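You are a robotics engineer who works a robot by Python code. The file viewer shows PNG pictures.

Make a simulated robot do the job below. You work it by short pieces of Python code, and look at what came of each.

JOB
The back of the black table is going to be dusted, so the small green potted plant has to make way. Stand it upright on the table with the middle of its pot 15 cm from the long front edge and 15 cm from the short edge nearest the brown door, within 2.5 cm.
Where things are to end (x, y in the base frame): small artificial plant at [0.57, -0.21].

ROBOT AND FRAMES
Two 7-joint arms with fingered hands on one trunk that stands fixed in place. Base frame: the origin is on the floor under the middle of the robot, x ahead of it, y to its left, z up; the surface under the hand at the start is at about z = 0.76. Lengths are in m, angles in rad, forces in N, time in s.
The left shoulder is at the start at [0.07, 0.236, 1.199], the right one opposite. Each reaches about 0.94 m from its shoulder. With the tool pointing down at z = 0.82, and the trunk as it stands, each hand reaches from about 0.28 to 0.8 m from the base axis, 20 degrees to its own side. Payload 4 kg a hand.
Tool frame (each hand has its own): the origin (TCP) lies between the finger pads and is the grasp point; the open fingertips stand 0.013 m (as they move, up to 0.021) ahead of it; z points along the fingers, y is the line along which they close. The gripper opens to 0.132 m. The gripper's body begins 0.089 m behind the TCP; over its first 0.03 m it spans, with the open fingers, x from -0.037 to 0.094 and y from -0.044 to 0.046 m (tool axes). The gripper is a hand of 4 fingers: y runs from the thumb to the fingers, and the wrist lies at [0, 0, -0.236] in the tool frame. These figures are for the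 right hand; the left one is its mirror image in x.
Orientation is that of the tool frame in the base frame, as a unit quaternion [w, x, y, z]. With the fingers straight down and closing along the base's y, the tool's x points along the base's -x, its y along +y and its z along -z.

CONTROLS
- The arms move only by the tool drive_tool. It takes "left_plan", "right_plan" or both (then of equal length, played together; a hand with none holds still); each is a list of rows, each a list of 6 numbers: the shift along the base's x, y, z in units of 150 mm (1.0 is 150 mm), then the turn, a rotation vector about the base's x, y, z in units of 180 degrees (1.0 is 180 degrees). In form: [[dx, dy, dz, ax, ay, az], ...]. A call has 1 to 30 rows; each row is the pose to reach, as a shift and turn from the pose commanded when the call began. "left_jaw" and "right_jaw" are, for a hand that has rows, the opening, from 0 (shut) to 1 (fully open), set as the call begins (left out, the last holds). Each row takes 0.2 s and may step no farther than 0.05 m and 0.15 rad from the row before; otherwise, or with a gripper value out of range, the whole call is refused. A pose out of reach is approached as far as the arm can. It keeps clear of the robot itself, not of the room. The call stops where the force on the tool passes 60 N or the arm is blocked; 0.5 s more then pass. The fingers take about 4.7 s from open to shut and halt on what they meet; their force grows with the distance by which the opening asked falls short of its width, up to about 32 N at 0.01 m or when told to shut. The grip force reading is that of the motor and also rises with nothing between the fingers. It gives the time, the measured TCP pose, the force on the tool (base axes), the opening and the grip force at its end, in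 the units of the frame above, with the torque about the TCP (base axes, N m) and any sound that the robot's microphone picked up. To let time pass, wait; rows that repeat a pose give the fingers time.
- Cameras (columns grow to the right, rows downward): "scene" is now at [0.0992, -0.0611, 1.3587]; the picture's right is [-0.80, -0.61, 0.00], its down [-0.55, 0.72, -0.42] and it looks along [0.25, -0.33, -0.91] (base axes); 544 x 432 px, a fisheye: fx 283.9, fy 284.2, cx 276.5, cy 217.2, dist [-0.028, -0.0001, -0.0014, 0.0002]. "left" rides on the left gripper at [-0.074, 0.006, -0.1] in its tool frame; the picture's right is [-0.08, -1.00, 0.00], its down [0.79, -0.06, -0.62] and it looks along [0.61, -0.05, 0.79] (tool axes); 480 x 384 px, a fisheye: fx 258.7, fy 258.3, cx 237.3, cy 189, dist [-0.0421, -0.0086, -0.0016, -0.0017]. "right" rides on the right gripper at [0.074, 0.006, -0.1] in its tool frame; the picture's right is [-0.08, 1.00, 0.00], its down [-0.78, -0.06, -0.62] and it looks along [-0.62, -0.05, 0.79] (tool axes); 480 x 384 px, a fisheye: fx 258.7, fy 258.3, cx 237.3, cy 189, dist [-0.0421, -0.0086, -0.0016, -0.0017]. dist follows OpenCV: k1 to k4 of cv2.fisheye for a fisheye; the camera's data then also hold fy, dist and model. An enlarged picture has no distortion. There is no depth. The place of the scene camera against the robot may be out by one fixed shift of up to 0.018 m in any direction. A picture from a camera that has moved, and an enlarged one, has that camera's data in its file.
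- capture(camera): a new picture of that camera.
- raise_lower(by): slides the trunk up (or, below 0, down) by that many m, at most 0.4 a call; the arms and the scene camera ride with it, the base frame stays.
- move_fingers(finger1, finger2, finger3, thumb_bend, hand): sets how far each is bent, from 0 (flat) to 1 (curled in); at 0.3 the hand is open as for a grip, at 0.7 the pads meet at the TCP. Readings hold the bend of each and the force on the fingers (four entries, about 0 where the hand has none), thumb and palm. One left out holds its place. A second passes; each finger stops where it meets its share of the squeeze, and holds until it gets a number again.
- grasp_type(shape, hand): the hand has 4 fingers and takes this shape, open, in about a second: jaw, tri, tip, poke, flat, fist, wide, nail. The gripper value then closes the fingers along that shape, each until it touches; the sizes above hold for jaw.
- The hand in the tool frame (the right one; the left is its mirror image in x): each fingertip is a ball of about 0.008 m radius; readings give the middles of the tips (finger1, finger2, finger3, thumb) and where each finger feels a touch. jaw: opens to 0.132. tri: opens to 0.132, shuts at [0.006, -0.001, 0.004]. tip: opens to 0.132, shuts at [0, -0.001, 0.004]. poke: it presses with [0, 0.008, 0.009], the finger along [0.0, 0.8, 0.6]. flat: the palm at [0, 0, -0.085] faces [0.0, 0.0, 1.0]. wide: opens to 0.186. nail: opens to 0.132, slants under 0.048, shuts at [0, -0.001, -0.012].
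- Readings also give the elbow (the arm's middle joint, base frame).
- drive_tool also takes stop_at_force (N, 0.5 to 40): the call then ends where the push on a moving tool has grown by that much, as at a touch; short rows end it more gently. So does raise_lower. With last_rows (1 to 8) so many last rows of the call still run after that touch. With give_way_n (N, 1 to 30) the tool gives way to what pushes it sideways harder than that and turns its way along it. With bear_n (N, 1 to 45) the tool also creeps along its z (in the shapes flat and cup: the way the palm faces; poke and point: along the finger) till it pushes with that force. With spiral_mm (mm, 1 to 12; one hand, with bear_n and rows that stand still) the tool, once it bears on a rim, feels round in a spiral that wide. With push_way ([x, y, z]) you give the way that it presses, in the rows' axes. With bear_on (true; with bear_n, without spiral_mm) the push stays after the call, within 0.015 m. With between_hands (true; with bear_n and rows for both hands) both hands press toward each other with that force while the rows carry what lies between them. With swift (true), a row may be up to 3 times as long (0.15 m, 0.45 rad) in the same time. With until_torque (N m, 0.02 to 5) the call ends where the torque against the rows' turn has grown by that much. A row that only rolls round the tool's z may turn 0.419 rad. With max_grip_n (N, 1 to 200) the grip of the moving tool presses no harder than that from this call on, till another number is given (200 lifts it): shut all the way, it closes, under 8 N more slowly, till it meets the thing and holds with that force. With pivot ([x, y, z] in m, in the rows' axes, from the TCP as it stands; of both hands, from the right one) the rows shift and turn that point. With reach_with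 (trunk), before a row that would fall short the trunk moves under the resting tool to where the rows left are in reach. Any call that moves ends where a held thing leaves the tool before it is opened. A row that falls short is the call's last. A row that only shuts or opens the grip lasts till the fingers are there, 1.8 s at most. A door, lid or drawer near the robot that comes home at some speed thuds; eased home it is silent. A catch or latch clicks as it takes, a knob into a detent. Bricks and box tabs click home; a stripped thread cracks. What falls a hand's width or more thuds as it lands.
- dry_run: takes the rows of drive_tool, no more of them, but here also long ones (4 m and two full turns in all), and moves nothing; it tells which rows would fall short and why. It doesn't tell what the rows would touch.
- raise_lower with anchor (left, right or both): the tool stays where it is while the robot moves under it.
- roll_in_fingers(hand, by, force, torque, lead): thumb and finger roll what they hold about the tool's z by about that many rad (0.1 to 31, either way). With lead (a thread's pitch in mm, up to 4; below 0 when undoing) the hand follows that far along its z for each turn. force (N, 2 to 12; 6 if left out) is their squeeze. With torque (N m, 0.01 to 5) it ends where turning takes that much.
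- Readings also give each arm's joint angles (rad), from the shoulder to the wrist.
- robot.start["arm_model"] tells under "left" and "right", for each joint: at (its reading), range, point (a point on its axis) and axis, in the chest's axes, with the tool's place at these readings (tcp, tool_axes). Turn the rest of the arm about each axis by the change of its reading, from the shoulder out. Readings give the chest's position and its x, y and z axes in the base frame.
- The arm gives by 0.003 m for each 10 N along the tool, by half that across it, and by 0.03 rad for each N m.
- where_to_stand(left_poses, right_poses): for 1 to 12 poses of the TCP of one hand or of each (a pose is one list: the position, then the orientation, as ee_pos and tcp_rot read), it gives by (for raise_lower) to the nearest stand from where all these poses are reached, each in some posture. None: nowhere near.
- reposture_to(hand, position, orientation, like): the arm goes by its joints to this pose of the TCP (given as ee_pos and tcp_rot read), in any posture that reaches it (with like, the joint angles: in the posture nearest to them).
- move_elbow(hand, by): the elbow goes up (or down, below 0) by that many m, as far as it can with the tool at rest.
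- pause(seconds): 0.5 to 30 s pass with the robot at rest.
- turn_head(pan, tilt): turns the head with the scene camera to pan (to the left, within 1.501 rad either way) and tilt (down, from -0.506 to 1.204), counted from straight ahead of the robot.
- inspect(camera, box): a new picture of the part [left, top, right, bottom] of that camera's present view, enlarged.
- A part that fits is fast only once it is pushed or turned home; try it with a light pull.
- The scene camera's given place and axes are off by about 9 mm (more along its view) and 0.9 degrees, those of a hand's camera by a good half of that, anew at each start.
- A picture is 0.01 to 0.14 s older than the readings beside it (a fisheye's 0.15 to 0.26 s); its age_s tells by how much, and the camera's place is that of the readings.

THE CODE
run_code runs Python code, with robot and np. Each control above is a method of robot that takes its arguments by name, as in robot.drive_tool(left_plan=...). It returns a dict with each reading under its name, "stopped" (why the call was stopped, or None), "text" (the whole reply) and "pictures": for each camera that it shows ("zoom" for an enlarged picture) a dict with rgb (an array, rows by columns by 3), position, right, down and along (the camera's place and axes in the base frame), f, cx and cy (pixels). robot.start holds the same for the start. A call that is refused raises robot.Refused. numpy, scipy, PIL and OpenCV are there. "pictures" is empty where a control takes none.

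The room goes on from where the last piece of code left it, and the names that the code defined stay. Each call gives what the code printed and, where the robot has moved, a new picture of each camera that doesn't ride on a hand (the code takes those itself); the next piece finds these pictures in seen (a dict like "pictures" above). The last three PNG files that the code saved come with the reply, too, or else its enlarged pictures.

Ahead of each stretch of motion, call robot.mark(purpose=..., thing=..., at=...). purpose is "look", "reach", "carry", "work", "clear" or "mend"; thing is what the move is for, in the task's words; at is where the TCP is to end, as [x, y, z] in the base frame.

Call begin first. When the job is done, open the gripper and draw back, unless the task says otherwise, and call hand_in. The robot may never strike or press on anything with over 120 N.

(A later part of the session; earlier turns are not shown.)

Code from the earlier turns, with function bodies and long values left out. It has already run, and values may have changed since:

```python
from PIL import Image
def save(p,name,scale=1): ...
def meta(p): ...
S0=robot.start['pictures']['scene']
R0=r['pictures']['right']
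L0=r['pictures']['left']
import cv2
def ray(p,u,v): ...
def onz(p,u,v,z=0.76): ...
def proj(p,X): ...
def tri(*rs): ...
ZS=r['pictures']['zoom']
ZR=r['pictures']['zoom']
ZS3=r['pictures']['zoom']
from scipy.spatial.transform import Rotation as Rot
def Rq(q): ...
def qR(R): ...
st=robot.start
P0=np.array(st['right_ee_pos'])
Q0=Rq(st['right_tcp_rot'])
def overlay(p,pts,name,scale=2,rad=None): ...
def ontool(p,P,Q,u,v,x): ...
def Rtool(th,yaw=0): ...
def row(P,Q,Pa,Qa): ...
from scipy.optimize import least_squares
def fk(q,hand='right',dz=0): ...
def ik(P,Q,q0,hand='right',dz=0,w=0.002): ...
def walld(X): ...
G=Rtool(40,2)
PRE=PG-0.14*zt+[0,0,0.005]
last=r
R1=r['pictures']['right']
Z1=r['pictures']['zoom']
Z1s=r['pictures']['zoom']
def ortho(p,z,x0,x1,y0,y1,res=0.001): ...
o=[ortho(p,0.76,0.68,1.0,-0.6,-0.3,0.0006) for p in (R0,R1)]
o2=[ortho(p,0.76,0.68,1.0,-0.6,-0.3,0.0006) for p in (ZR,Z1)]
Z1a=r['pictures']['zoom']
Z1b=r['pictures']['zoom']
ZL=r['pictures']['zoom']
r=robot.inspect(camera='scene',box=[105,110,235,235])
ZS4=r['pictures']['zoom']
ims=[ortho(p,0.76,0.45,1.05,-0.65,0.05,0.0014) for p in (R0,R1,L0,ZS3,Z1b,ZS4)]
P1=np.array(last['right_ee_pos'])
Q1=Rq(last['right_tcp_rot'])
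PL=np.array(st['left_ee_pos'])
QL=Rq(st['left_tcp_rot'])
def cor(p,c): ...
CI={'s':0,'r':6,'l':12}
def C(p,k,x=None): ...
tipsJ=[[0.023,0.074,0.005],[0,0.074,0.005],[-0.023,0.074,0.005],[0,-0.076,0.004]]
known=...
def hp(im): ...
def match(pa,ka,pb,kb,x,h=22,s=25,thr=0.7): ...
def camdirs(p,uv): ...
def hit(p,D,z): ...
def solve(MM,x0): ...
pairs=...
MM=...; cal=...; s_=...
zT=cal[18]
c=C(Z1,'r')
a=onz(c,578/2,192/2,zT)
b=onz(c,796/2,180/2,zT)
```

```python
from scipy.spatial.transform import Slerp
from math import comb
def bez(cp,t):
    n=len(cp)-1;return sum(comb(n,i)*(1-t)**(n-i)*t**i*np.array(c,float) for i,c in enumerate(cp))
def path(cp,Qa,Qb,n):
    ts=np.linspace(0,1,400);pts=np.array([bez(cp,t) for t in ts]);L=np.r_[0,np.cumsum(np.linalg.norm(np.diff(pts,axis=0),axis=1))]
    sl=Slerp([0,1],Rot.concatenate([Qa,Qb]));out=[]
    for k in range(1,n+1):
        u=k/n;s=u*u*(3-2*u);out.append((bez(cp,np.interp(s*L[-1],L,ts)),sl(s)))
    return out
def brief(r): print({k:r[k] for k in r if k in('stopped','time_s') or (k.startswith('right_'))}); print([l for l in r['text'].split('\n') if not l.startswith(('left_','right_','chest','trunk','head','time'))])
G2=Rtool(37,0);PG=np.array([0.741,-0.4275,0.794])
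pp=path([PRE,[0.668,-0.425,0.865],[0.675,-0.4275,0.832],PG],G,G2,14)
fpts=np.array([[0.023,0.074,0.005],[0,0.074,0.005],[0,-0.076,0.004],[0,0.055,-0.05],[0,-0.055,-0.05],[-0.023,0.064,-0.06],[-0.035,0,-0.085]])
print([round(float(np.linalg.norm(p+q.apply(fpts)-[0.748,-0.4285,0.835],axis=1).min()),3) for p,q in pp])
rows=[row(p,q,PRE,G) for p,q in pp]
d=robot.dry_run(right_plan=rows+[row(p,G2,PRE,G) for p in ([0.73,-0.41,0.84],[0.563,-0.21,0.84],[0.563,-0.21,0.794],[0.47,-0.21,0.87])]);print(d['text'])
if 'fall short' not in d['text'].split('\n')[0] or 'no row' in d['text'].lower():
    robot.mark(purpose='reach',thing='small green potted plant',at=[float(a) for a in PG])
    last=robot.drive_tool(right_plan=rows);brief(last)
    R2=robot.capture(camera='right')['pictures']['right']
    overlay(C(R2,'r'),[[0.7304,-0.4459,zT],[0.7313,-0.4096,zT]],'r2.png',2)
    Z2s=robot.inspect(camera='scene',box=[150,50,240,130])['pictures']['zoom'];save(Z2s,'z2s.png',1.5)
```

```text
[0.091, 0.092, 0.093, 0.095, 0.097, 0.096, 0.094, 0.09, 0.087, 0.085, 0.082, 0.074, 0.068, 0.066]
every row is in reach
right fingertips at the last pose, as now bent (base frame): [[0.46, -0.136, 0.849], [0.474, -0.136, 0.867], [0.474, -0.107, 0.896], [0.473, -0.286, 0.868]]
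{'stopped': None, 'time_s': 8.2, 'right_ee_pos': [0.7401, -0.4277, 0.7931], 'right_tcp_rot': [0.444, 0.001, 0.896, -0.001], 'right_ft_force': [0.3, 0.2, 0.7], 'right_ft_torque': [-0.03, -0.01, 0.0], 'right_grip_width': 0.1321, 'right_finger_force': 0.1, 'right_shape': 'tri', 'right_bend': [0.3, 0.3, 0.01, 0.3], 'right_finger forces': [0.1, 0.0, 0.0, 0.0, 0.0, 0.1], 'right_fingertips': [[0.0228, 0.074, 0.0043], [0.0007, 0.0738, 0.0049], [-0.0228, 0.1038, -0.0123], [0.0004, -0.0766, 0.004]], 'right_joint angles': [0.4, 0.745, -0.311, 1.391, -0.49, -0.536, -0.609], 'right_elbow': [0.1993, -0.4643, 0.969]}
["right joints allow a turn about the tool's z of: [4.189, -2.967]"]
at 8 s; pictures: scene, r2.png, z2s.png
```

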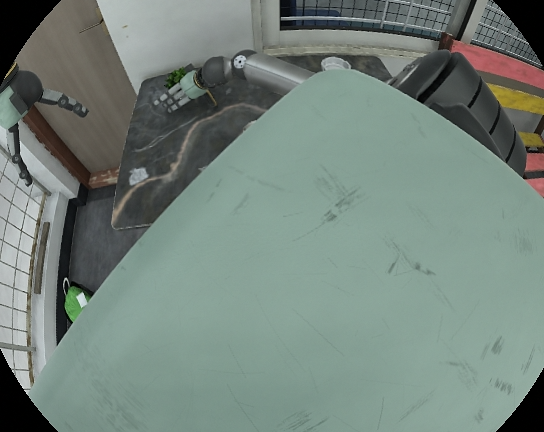

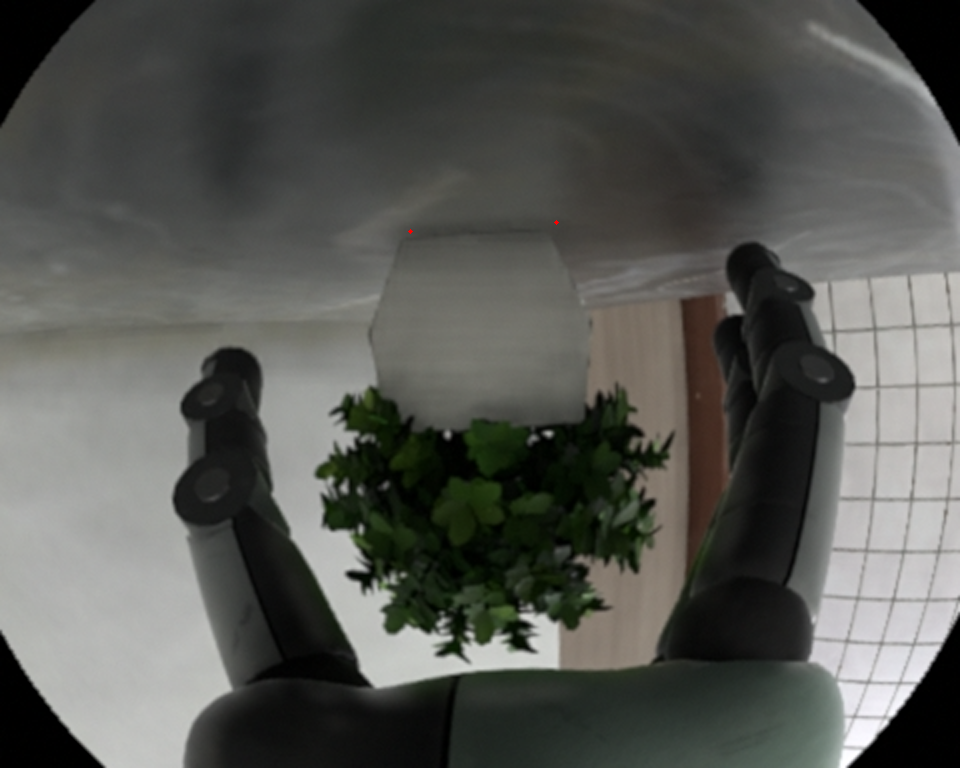

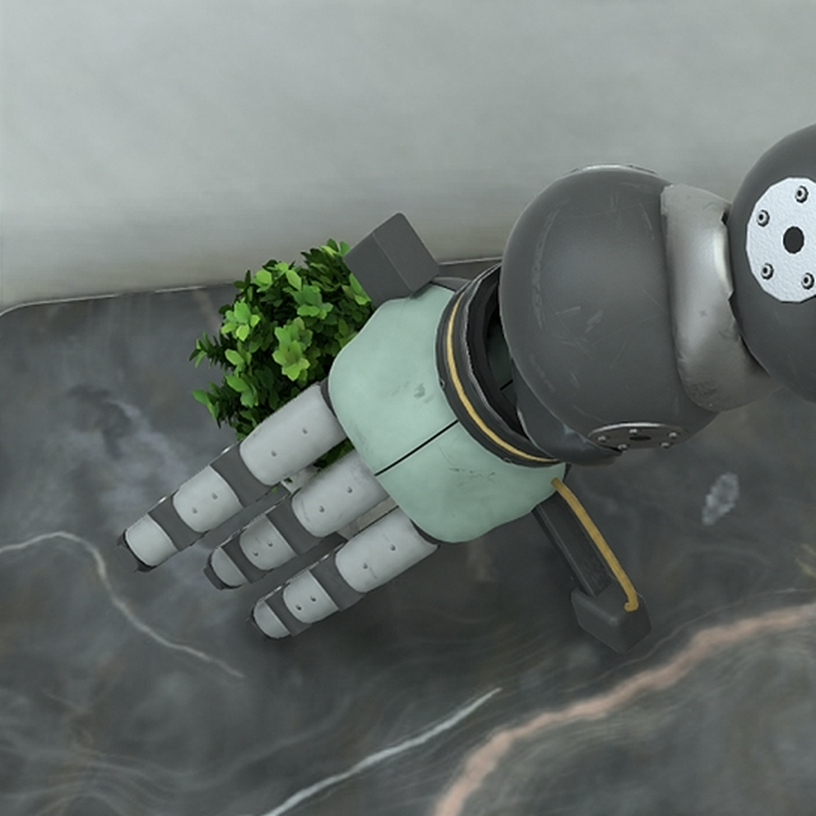

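```python
last=robot.drive_tool(right_plan=[[0]*6]*15,right_jaw=0.0,max_grip_n=10);brief(last)
R3=robot.capture(camera='right')['pictures']['right']
overlay(C(R3,'r'),[[0.7304,-0.4459,zT],[0.7313,-0.4096,zT]],'r3.png',2)
```

```text
{'stopped': None, 'time_s': 14.9, 'right_ee_pos': [0.7406, -0.4277, 0.7935], 'right_tcp_rot': [0.444, 0.0, 0.896, 0.0], 'right_ft_force': [0.5, 0.3, -0.2], 'right_mean force': [-0.08, 0.09, -0.01], 'right_ft_torque': [-0.01, 0.01, 0.04], 'right_grip_width': 0.0444, 'right_finger_force': 10.0, 'right_shape': 'tri', 'right_bend': [0.62, 0.58, 0.22, 0.53], 'right_finger forces': [5.5, 4.4, 0.1, 0.1, 9.8, 0.0], 'right_fingertips': [[0.0228, 0.022, 0.005], [0.0003, 0.0271, 0.0053], [-0.0233, 0.0816, 0.0024], [0.0007, -0.0373, 0.003]], 'right_touch': [[0.0214, 0.017, 0.0046], [-0.0006, 0.0222, 0.0051], None, [0.0022, -0.0305, 0.0037]], 'right_joint angles': [0.401, 0.745, -0.311, 1.389, -0.492, -0.534, -0.609], 'right_elbow': [0.1968, -0.4637, 0.9694]}
["right joints allow a turn about the tool's z of: [4.189, -2.967]"]
at 15 s; pictures: scene, r3.png
```

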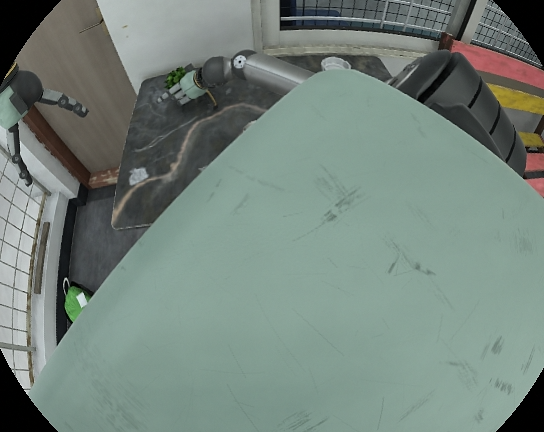

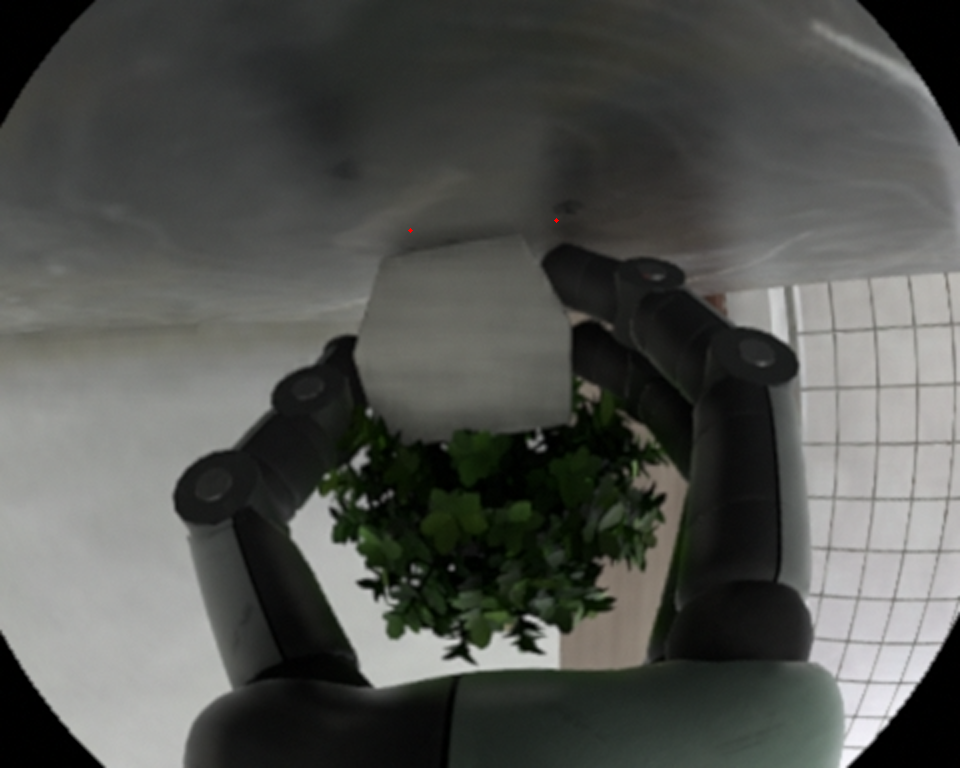

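```python
P3=np.array(last['right_ee_pos']);Q3=Rq(last['right_tcp_rot'])
uv2=np.array([(404,240),(552,232),(369,334),(590,322),(585,422)])/2-0.25
uv3=np.array([(381,258),(523,235),(353,356),(571,324),(571,422)])/2-0.25
uv1=np.array([(578,192),(796,180),(549,305),(875,287),(863,452)])/2-0.25
def model(g):
    b,w,h,t,H=g;return np.array([[-b,-b,0],[-b,b,0],[-w,-w,h],[-w,w,h],[-t,t,H]])
def f(x):
    X=Rot.from_euler('z',x[3]).apply(model(x[4:]))+x[:3]
    return np.r_[np.ravel([proj(C(R2,'r'),a) for a in X]-uv2),np.ravel([proj(C(Z1,'r'),a) for a in X]-uv1)]
s=least_squares(f,[0.748,-0.428,0.759,0,0.018,0.026,0.0235,0.0235,0.049],x_scale=0.01);print(s.x,np.abs(s.fun).max());geo=s.x[4:];pot0=s.x[:3]
def potpose(p,uv,x0,idx=slice(None)):
    s=least_squares(lambda x:np.ravel([proj(C(p,'r'),a) for a in Rot.from_rotvec(x[3:]).apply(model(geo)[idx])+x[:3]]-uv),np.r_[x0,0,0,0],x_scale=0.01)
    print('pot',s.x[:3],np.degrees(s.x[3:]),np.abs(s.fun).max());return s.x[:3],Rot.from_rotvec(s.x[3:])
pp3,pr3=potpose(R3,uv3,pot0)
# goal from the table's edges (scene zoom, 2x coordinates)
c=C(ZS3,'s');a1,a2=[onz(c,u/2,v/2,zT) for u,v in[(321,985),(404,450)]];b1,b2=[onz(c,u/2,v/2,zT) for u,v in[(355,1022),(500,1002)]]
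b2=onz(C(L0,'l'),313,178,zT)
ua=(a2-a1)/np.linalg.norm(a2-a1);ub=(b2-b1)/np.linalg.norm(b2-b1);corner=tri((a1,ua),(b1,ub))[0];print(corner,ua,ub,'goal',corner+0.15*(ua+ub))
Z3=robot.inspect(camera='right',box=[160,100,310,240])['pictures']['zoom'];save(Z3,'z3.png',2)
```

```text
[ 0.7437 -0.4298  0.7625 -0.0289  0.0177  0.0251  0.0229  0.0223  0.0467] 3.464780644792029
pot [ 0.7471 -0.4362  0.7629] [-4.4413  4.7055 -0.3463] 1.5144173559340857
[0.5676 0.0117 0.7591] [ 0.7085 -0.7057  0.    ] [-0.7007 -0.7135  0.    ] goal [ 0.5688 -0.2012  0.7591]
at 15 s; pictures: z3.png
```

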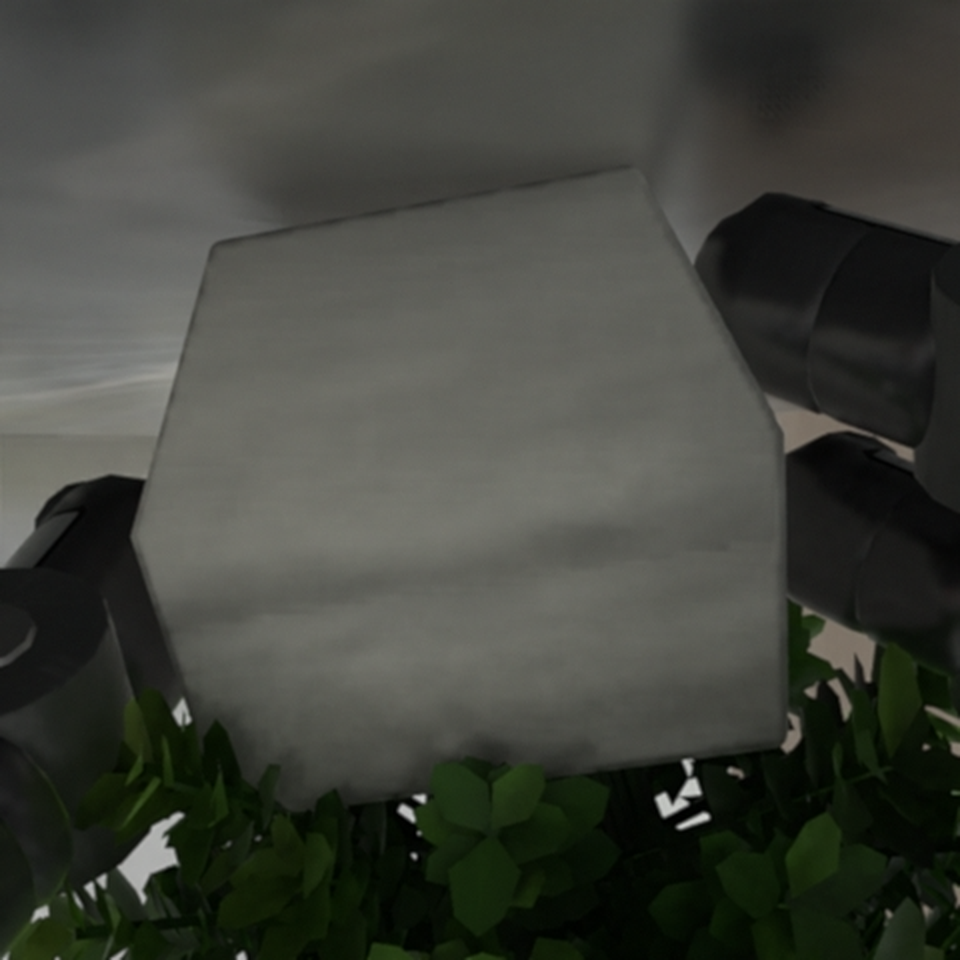

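```python
dR=Rot.from_rotvec(np.radians([4.8,-1.5,0]));G4=dR*G2
off=dR.apply(np.array([0.748,-0.4355,0.7607])-P3)
GOAL=np.array([0.57,-0.206,zT]);PP=GOAL-off;PA=PP+[0,0,0.012];print(PP)
pp=path([PG,PG+[0,0,0.085],PA+[0,0,0.075],PA],G2,G4,20)
q=np.array(last['right_joint angles'])
for p,Q in pp[::3]+pp[-1:]:
    q,e=ik(p,Q,q);print(p,fk(q)[2][3].round(3),fk(q)[2][4].round(3))
rows=[row(p,Q,PG,G2) for p,Q in pp]
d=robot.dry_run(right_plan=rows);print(d['text'])
if d['text'].startswith('every row'):
    robot.mark(purpose='carry',thing='small green potted plant',at=[float(a) for a in PP])
    last=robot.drive_tool(right_plan=rows);brief(last)
    R4=robot.capture(camera='right')['pictures']['right']
    overlay(C(R4,'r'),[GOAL+[-0.018,-0.018,0],GOAL+[-0.018,0.018,0]],'r4.png',2)
    Z4s=robot.inspect(camera='scene',box=[105,105,245,235])['pictures']['zoom'];overlay(C(Z4s,'s'),[GOAL],'z4s.png',2)
```

```text
[ 0.5617 -0.201   0.7922]
[ 0.7409 -0.4274  0.7964] [ 0.202 -0.463  0.969] [ 0.484 -0.46   0.961]
[ 0.7316 -0.4156  0.8245] [ 0.196 -0.47   0.973] [ 0.477 -0.454  0.987]
[ 0.6982 -0.3734  0.8497] [ 0.174 -0.476  0.968] [ 0.448 -0.424  1.008]
[ 0.6529 -0.3162  0.8591] [ 0.15  -0.474  0.956] [ 0.409 -0.378  1.011]
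[ 0.6074 -0.2587  0.8535] [ 0.127 -0.468  0.944] [ 0.366 -0.328  0.994]
[ 0.5727 -0.2148  0.8329] [ 0.114 -0.466  0.94 ] [ 0.326 -0.28   0.958]
[ 0.5618 -0.201   0.8067] [ 0.109 -0.459  0.933] [ 0.309 -0.26   0.928]
[ 0.5617 -0.201   0.8042] [ 0.109 -0.459  0.933] [ 0.308 -0.259  0.926]
every row is in reach
right fingertips at the last pose, as now bent (base frame): [[0.552, -0.177, 0.784], [0.566, -0.174, 0.804], [0.577, -0.121, 0.829], [0.564, -0.238, 0.799]]
{'stopped': None, 'time_s': 19.4, 'right_ee_pos': [0.5617, -0.2018, 0.8054], 'right_tcp_rot': [0.458, 0.017, 0.888, 0.036], 'right_ft_force': [-0.2, -0.2, -1.3], 'right_ft_torque': [0.0, 0.01, 0.0], 'right_grip_width': 0.0444, 'right_finger_force': 9.9, 'right_shape': 'tri', 'right_bend': [0.62, 0.58, 0.22, 0.53], 'right_finger forces': [5.4, 4.1, 0.1, 0.0, 9.6, 0.0], 'right_fingertips': [[0.0228, 0.022, 0.005], [0.0003, 0.0271, 0.0053], [-0.0233, 0.0816, 0.0024], [0.0007, -0.0373, 0.003]], 'right_touch': [[0.0207, 0.0175, 0.0044], [-0.0007, 0.0213, 0.0049], None, [0.0023, -0.0298, 0.0051]], 'right_joint angles': [0.051, 0.756, -0.681, 2.145, 0.26, -0.991, -0.773], 'right_elbow': [0.1095, -0.4605, 0.9352]}
["right joints allow a turn about the tool's z of: [2.443, -3.491]"]
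at 19 s; pictures: scene, r4.png, z4s.png
```

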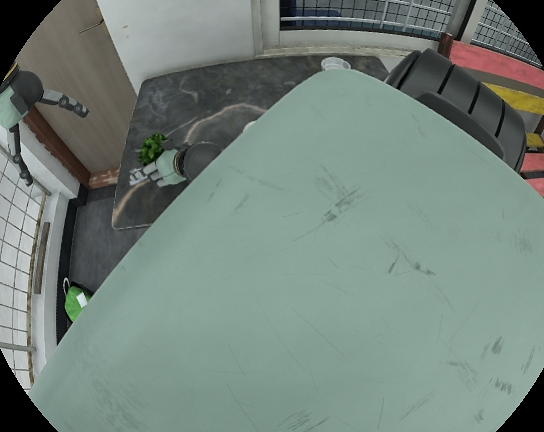

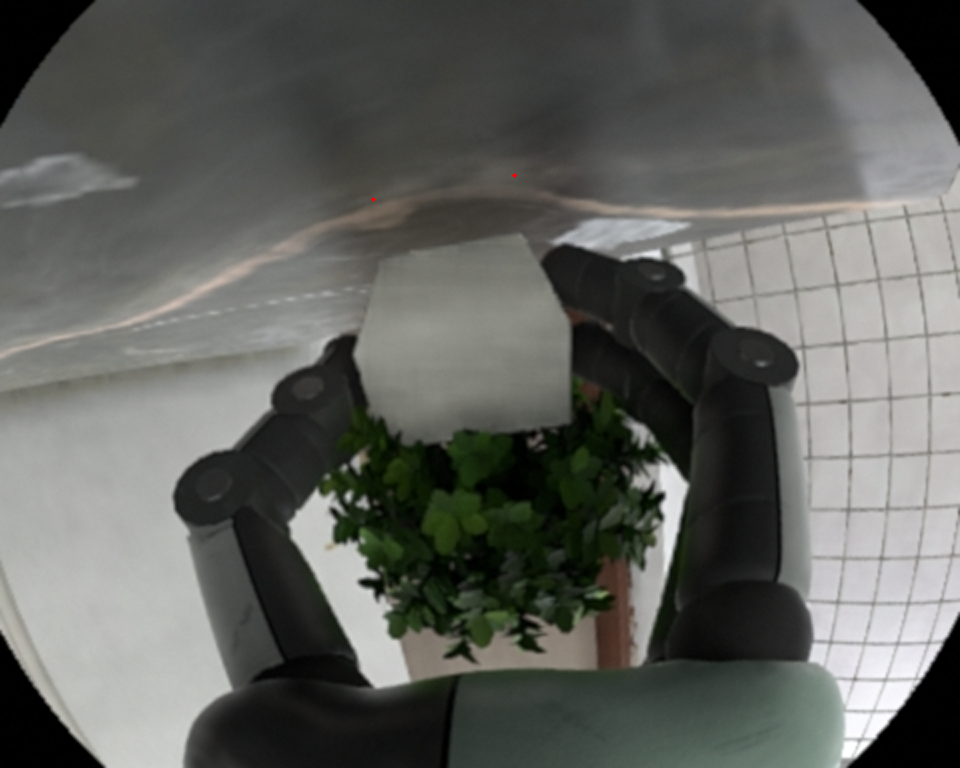

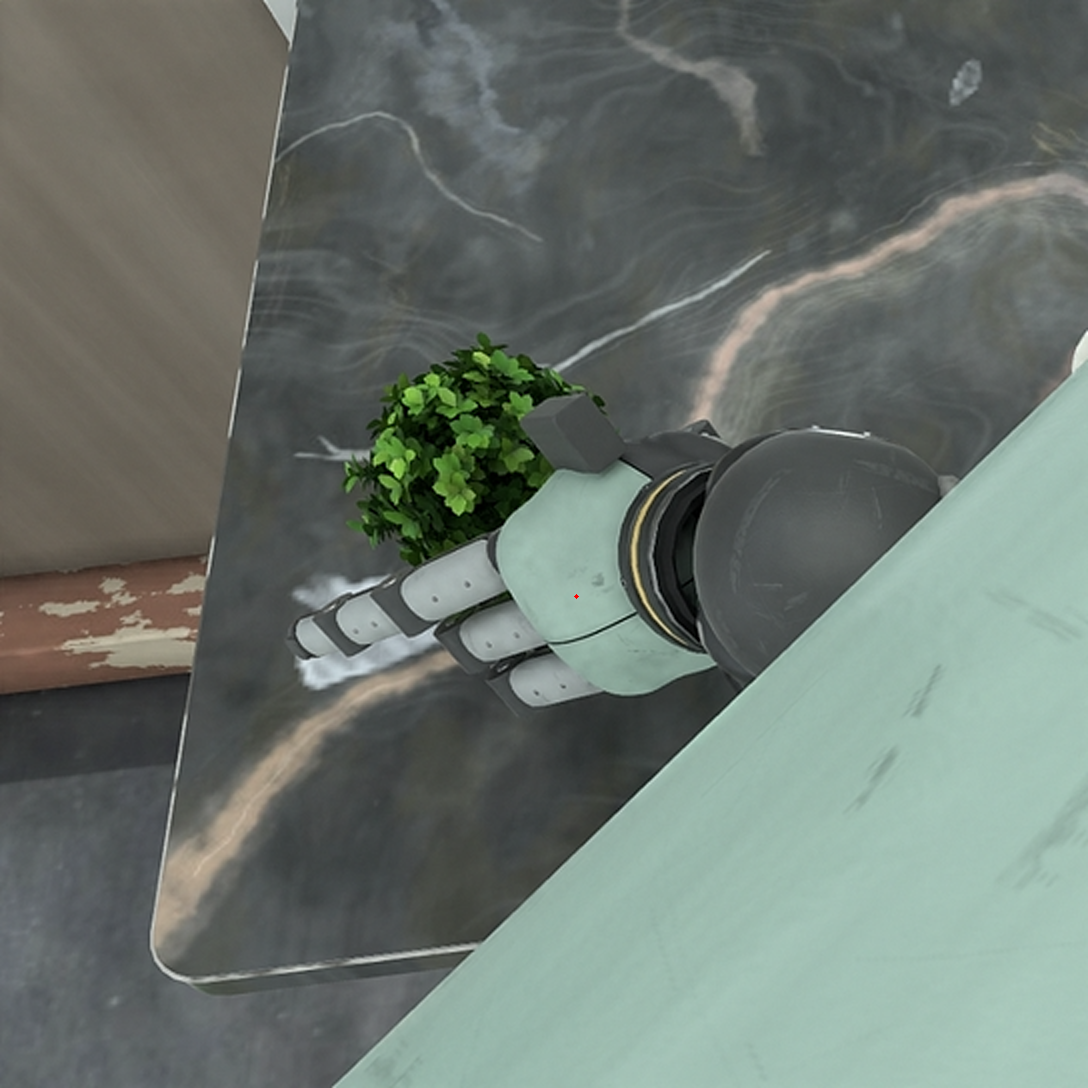

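```python
rows=[[0,0,-d/0.15,0,0,0] for d in (0.004,0.007,0.009,0.0105,0.012,0.013,0.014,0.015,0.016,0.017)]
last=robot.drive_tool(right_plan=rows,stop_at_force=2.5);brief(last)
R5=robot.capture(camera='right')['pictures']['right']
overlay(C(R5,'r'),[GOAL+[-0.018,-0.018,0],GOAL+[-0.018,0.018,0]],'r5.png',2)
```

```text
{'stopped': "stopped in row 9 (right hand): the force on the tool changed by as much as was asked; the commanded pose now lies on the row's line, as far along as the tool got", 'time_s': 21.6, 'right_ee_pos': [0.562, -0.2009, 0.7925], 'right_tcp_rot': [0.455, 0.019, 0.89, 0.039], 'right_ft_force': [0.3, 1.2, 0.2], 'right_ft_torque': [-0.01, 0.01, -0.03], 'right_grip_width': 0.0443, 'right_finger_force': 10.0, 'right_shape': 'tri', 'right_bend': [0.62, 0.59, 0.26, 0.53], 'right_finger forces': [5.8, 3.4, 0.0, 0.0, 9.3, 0.1], 'right_fingertips': [[0.0236, 0.0215, 0.0051], [0.0003, 0.0271, 0.0053], [-0.0225, 0.0776, 0.0035], [0.0006, -0.0372, 0.005]], 'right_touch': [[0.0211, 0.0162, 0.004], [-0.0002, 0.0201, 0.0055], None, [0.0023, -0.0304, 0.0044]], 'right_joint angles': [0.045, 0.749, -0.686, 2.115, 0.257, -0.965, -0.766], 'right_elbow': [0.1057, -0.459, 0.9326]}
["right joints allow a turn about the tool's z of: [2.618, -3.491]", "stopped in row 9 (right hand): the force on the tool changed by as much as was asked; the commanded pose now lies on the row's line, as far along as the tool got"]
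at 22 s; pictures: scene, r5.png
```

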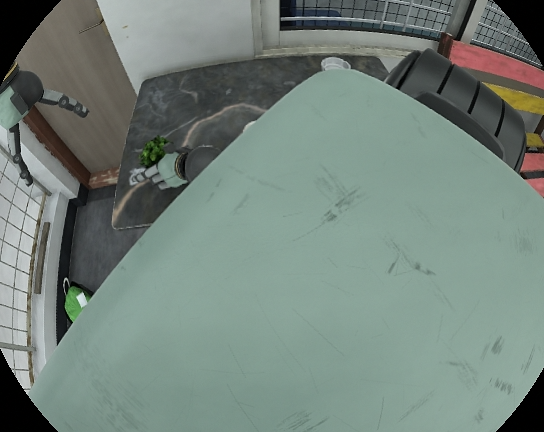

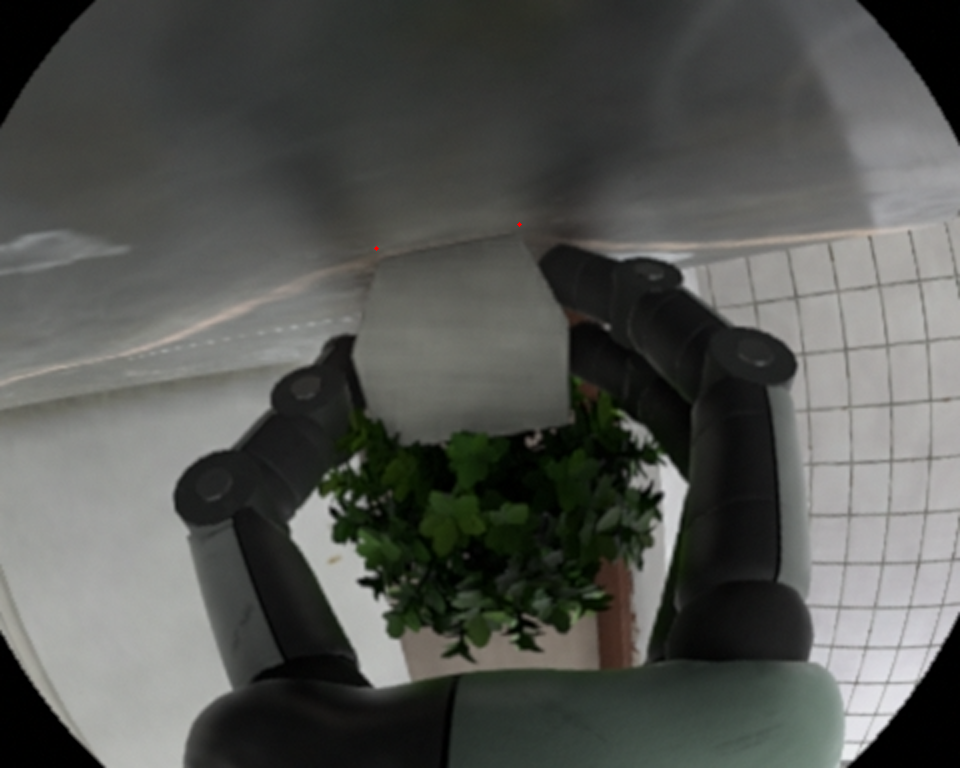

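```python
P5=np.array(last['right_ee_pos']);PE=np.array([0.455,-0.205,0.865])
pp=path([P5,P5+[-0.05,0,0.025],PE],G4,G4,10);rows=[row(p,Q,P5,G4) for p,Q in pp]
d=robot.dry_run(right_plan=rows);print(d['text'])
if d['text'].startswith('every row'):
    robot.mark(purpose='clear',thing='small green potted plant',at=[float(a) for a in PE])
    last=robot.drive_tool(right_plan=[[0]*6]*2,right_jaw=1.0);brief(last)
    if last['right_grip_width']>0.095:
        last=robot.drive_tool(right_plan=rows);brief(last)
    R6=robot.capture(camera='right')['pictures']['right']
    overlay(C(R6,'r'),[GOAL+[-0.018,-0.018,0],GOAL+[-0.018,0.018,0]],'r6.png',2)
```

```text
every row is in reach
right fingertips at the last pose, as now bent (base frame): [[0.445, -0.182, 0.844], [0.459, -0.178, 0.863], [0.471, -0.129, 0.887], [0.458, -0.242, 0.859]]
{'stopped': None, 'time_s': 24.1, 'right_ee_pos': [0.5623, -0.2011, 0.7923], 'right_tcp_rot': [0.456, 0.018, 0.889, 0.04], 'right_ft_force': [-0.1, 0.3, 0.6], 'right_mean force': [-0.04, -0.01, 0.2], 'right_ft_torque': [0.02, -0.03, -0.01], 'right_grip_width': 0.132, 'right_finger_force': 0.0, 'right_shape': 'tri', 'right_bend': [0.3, 0.3, 0.02, 0.27], 'right_finger forces': [0.1, 0.0, 0.1, 0.1, 0.0, 0.0], 'right_fingertips': [[0.0235, 0.0745, 0.0051], [0.0001, 0.0736, 0.0052], [-0.0223, 0.1018, -0.0119], [0.0, -0.0763, 0.004]], 'right_joint angles': [0.045, 0.749, -0.686, 2.115, 0.257, -0.963, -0.764], 'right_elbow': [0.1057, -0.459, 0.9326]}
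["right joints allow a turn about the tool's z of: [2.618, -3.491]"]
{'stopped': None, 'time_s': 28.0, 'right_ee_pos': [0.4558, -0.2043, 0.864], 'right_tcp_rot': [0.456, 0.018, 0.889, 0.037], 'right_ft_force': [0.4, 0.6, 0.2], 'right_ft_torque': [0.0, -0.01, -0.02], 'right_grip_width': 0.132, 'right_finger_force': 0.1, 'right_shape': 'tri', 'right_bend': [0.3, 0.3, 0.02, 0.27], 'right_finger forces': [0.0, 0.0, 0.0, 0.0, 0.0, 0.0], 'right_fingertips': [[0.0235, 0.0745, 0.0051], [0.0001, 0.0736, 0.0052], [-0.0223, 0.1018, -0.0119], [0.0, -0.0763, 0.004]], 'right_joint angles': [0.443, 0.983, -1.527, 2.512, 1.363, -1.089, -1.323], 'right_elbow': [0.1631, -0.5073, 1.0026]}
["right joints allow a turn about the tool's z of: [4.363, -1.745]"]
at 28 s; pictures: scene, r6.png
```

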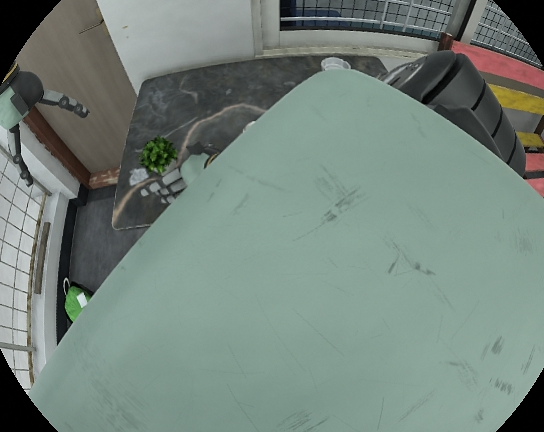

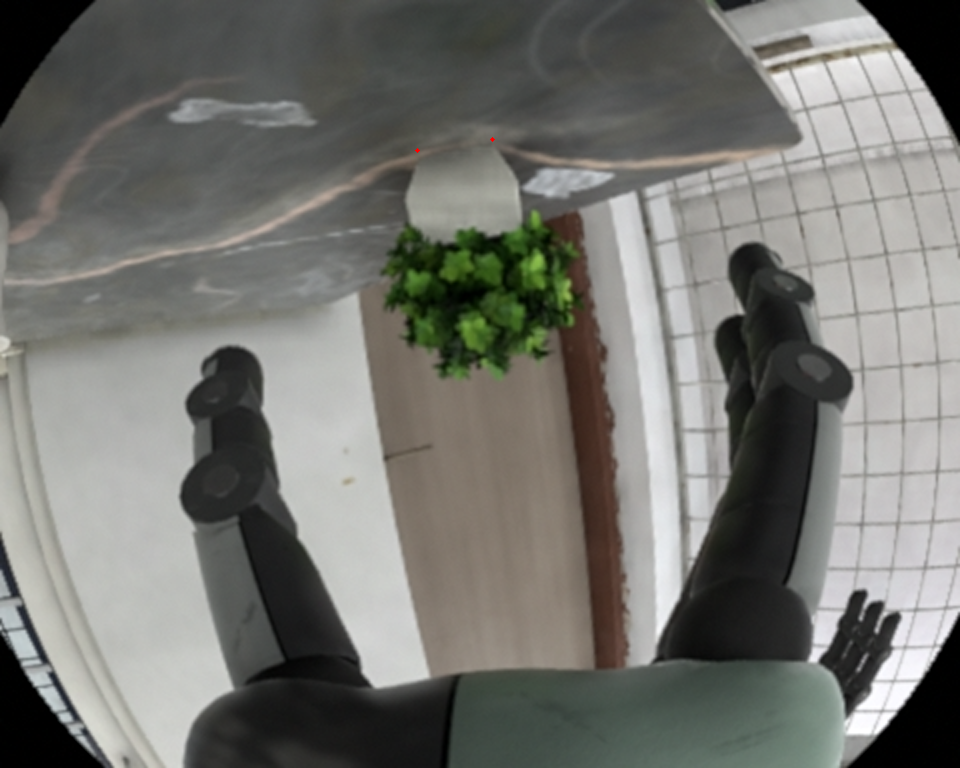

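```python
L6=robot.capture(camera='left')['pictures']['left']
Image.fromarray(np.hstack([L0['rgb'],L6['rgb']]).astype(np.uint8)).resize((1680,672),Image.LANCZOS).save('cmp.png')
u=proj(C(L6,'l'),GOAL+[0,0,0.03]);ZL6=robot.inspect(camera='left',box=[int(u[0]-60),max(0,int(u[1]-60)),int(u[0]+80),int(u[1]+70)])['pictures']['zoom']
overlay(C(ZL6,'l'),[GOAL+[0.018,0.018,0],GOAL+[-0.018,0.018,0]],'zl6.png',1.5)
c=C(R6,'r');a=onz(c,418/2,154/2,zT);b=onz(c,492/2,144/2,zT);m=(a+b)/2+[0.018,0,0]
print(a,b,'centre',m,'from front edge',(m-corner)@ua,'from short edge',(m-corner)@ub)
```

```text
[ 0.5574 -0.2242  0.7591] [ 0.5597 -0.1876  0.7591] centre [ 0.5766 -0.2059  0.7591] from front edge 0.1598791469509636 from short edge 0.14897752700133549
at 28 s; pictures: cmp.png, zl6.png
```

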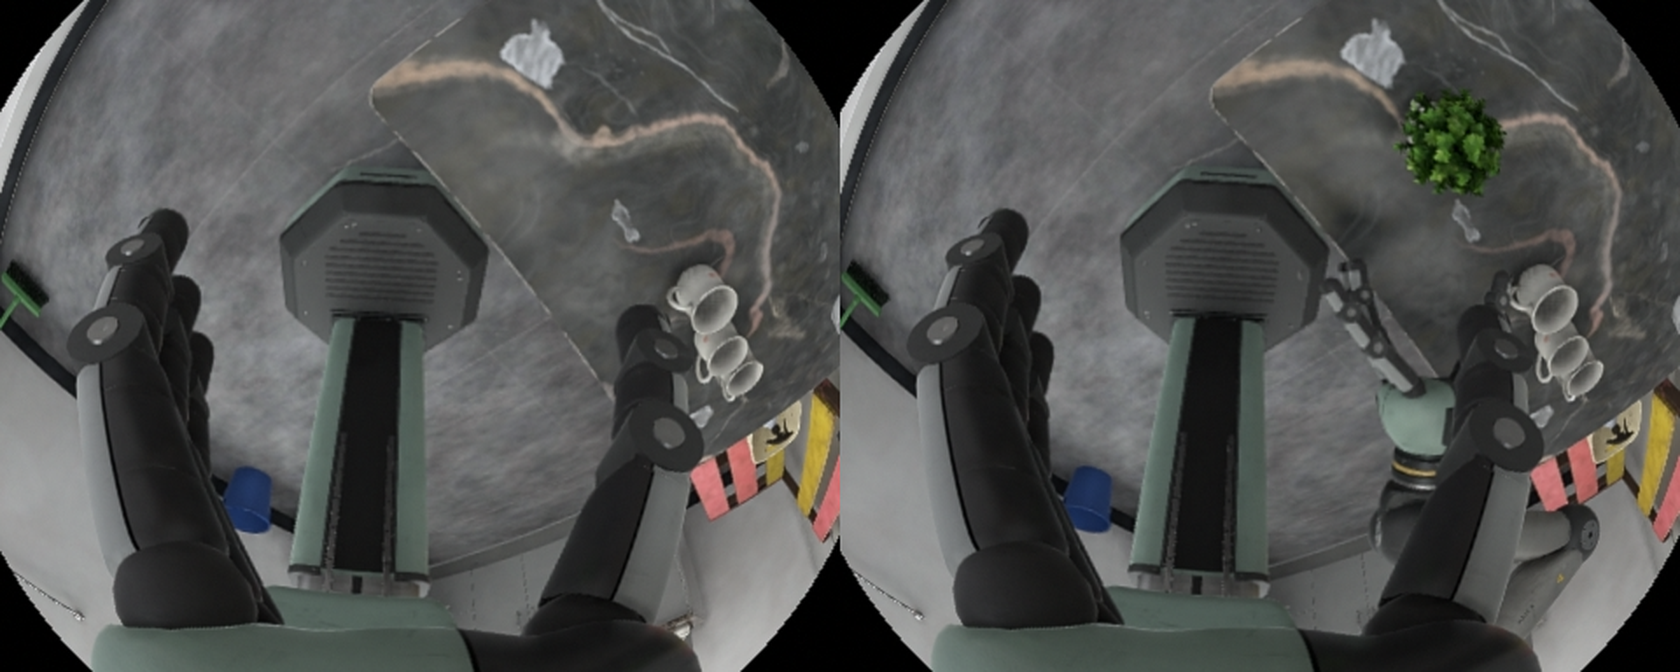

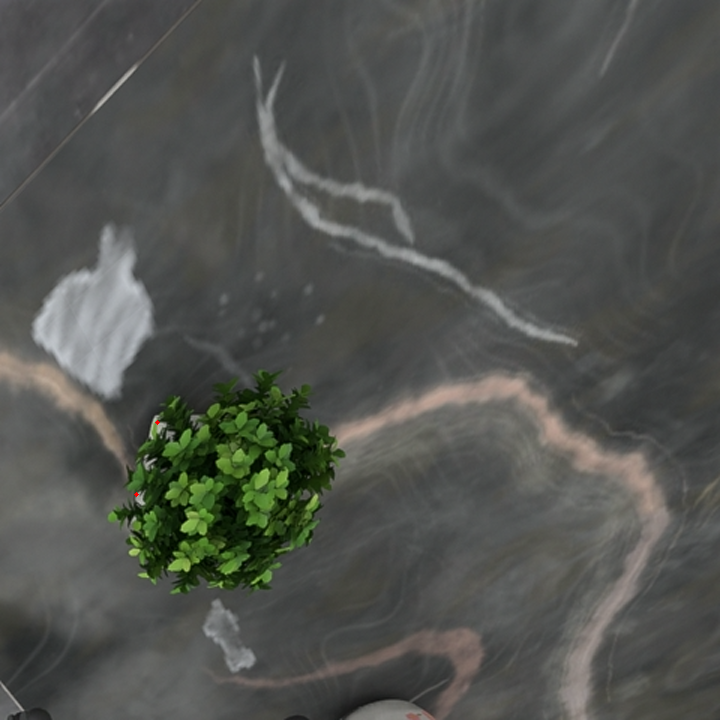

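Request:
hand_in()

```text
Handed in.
```

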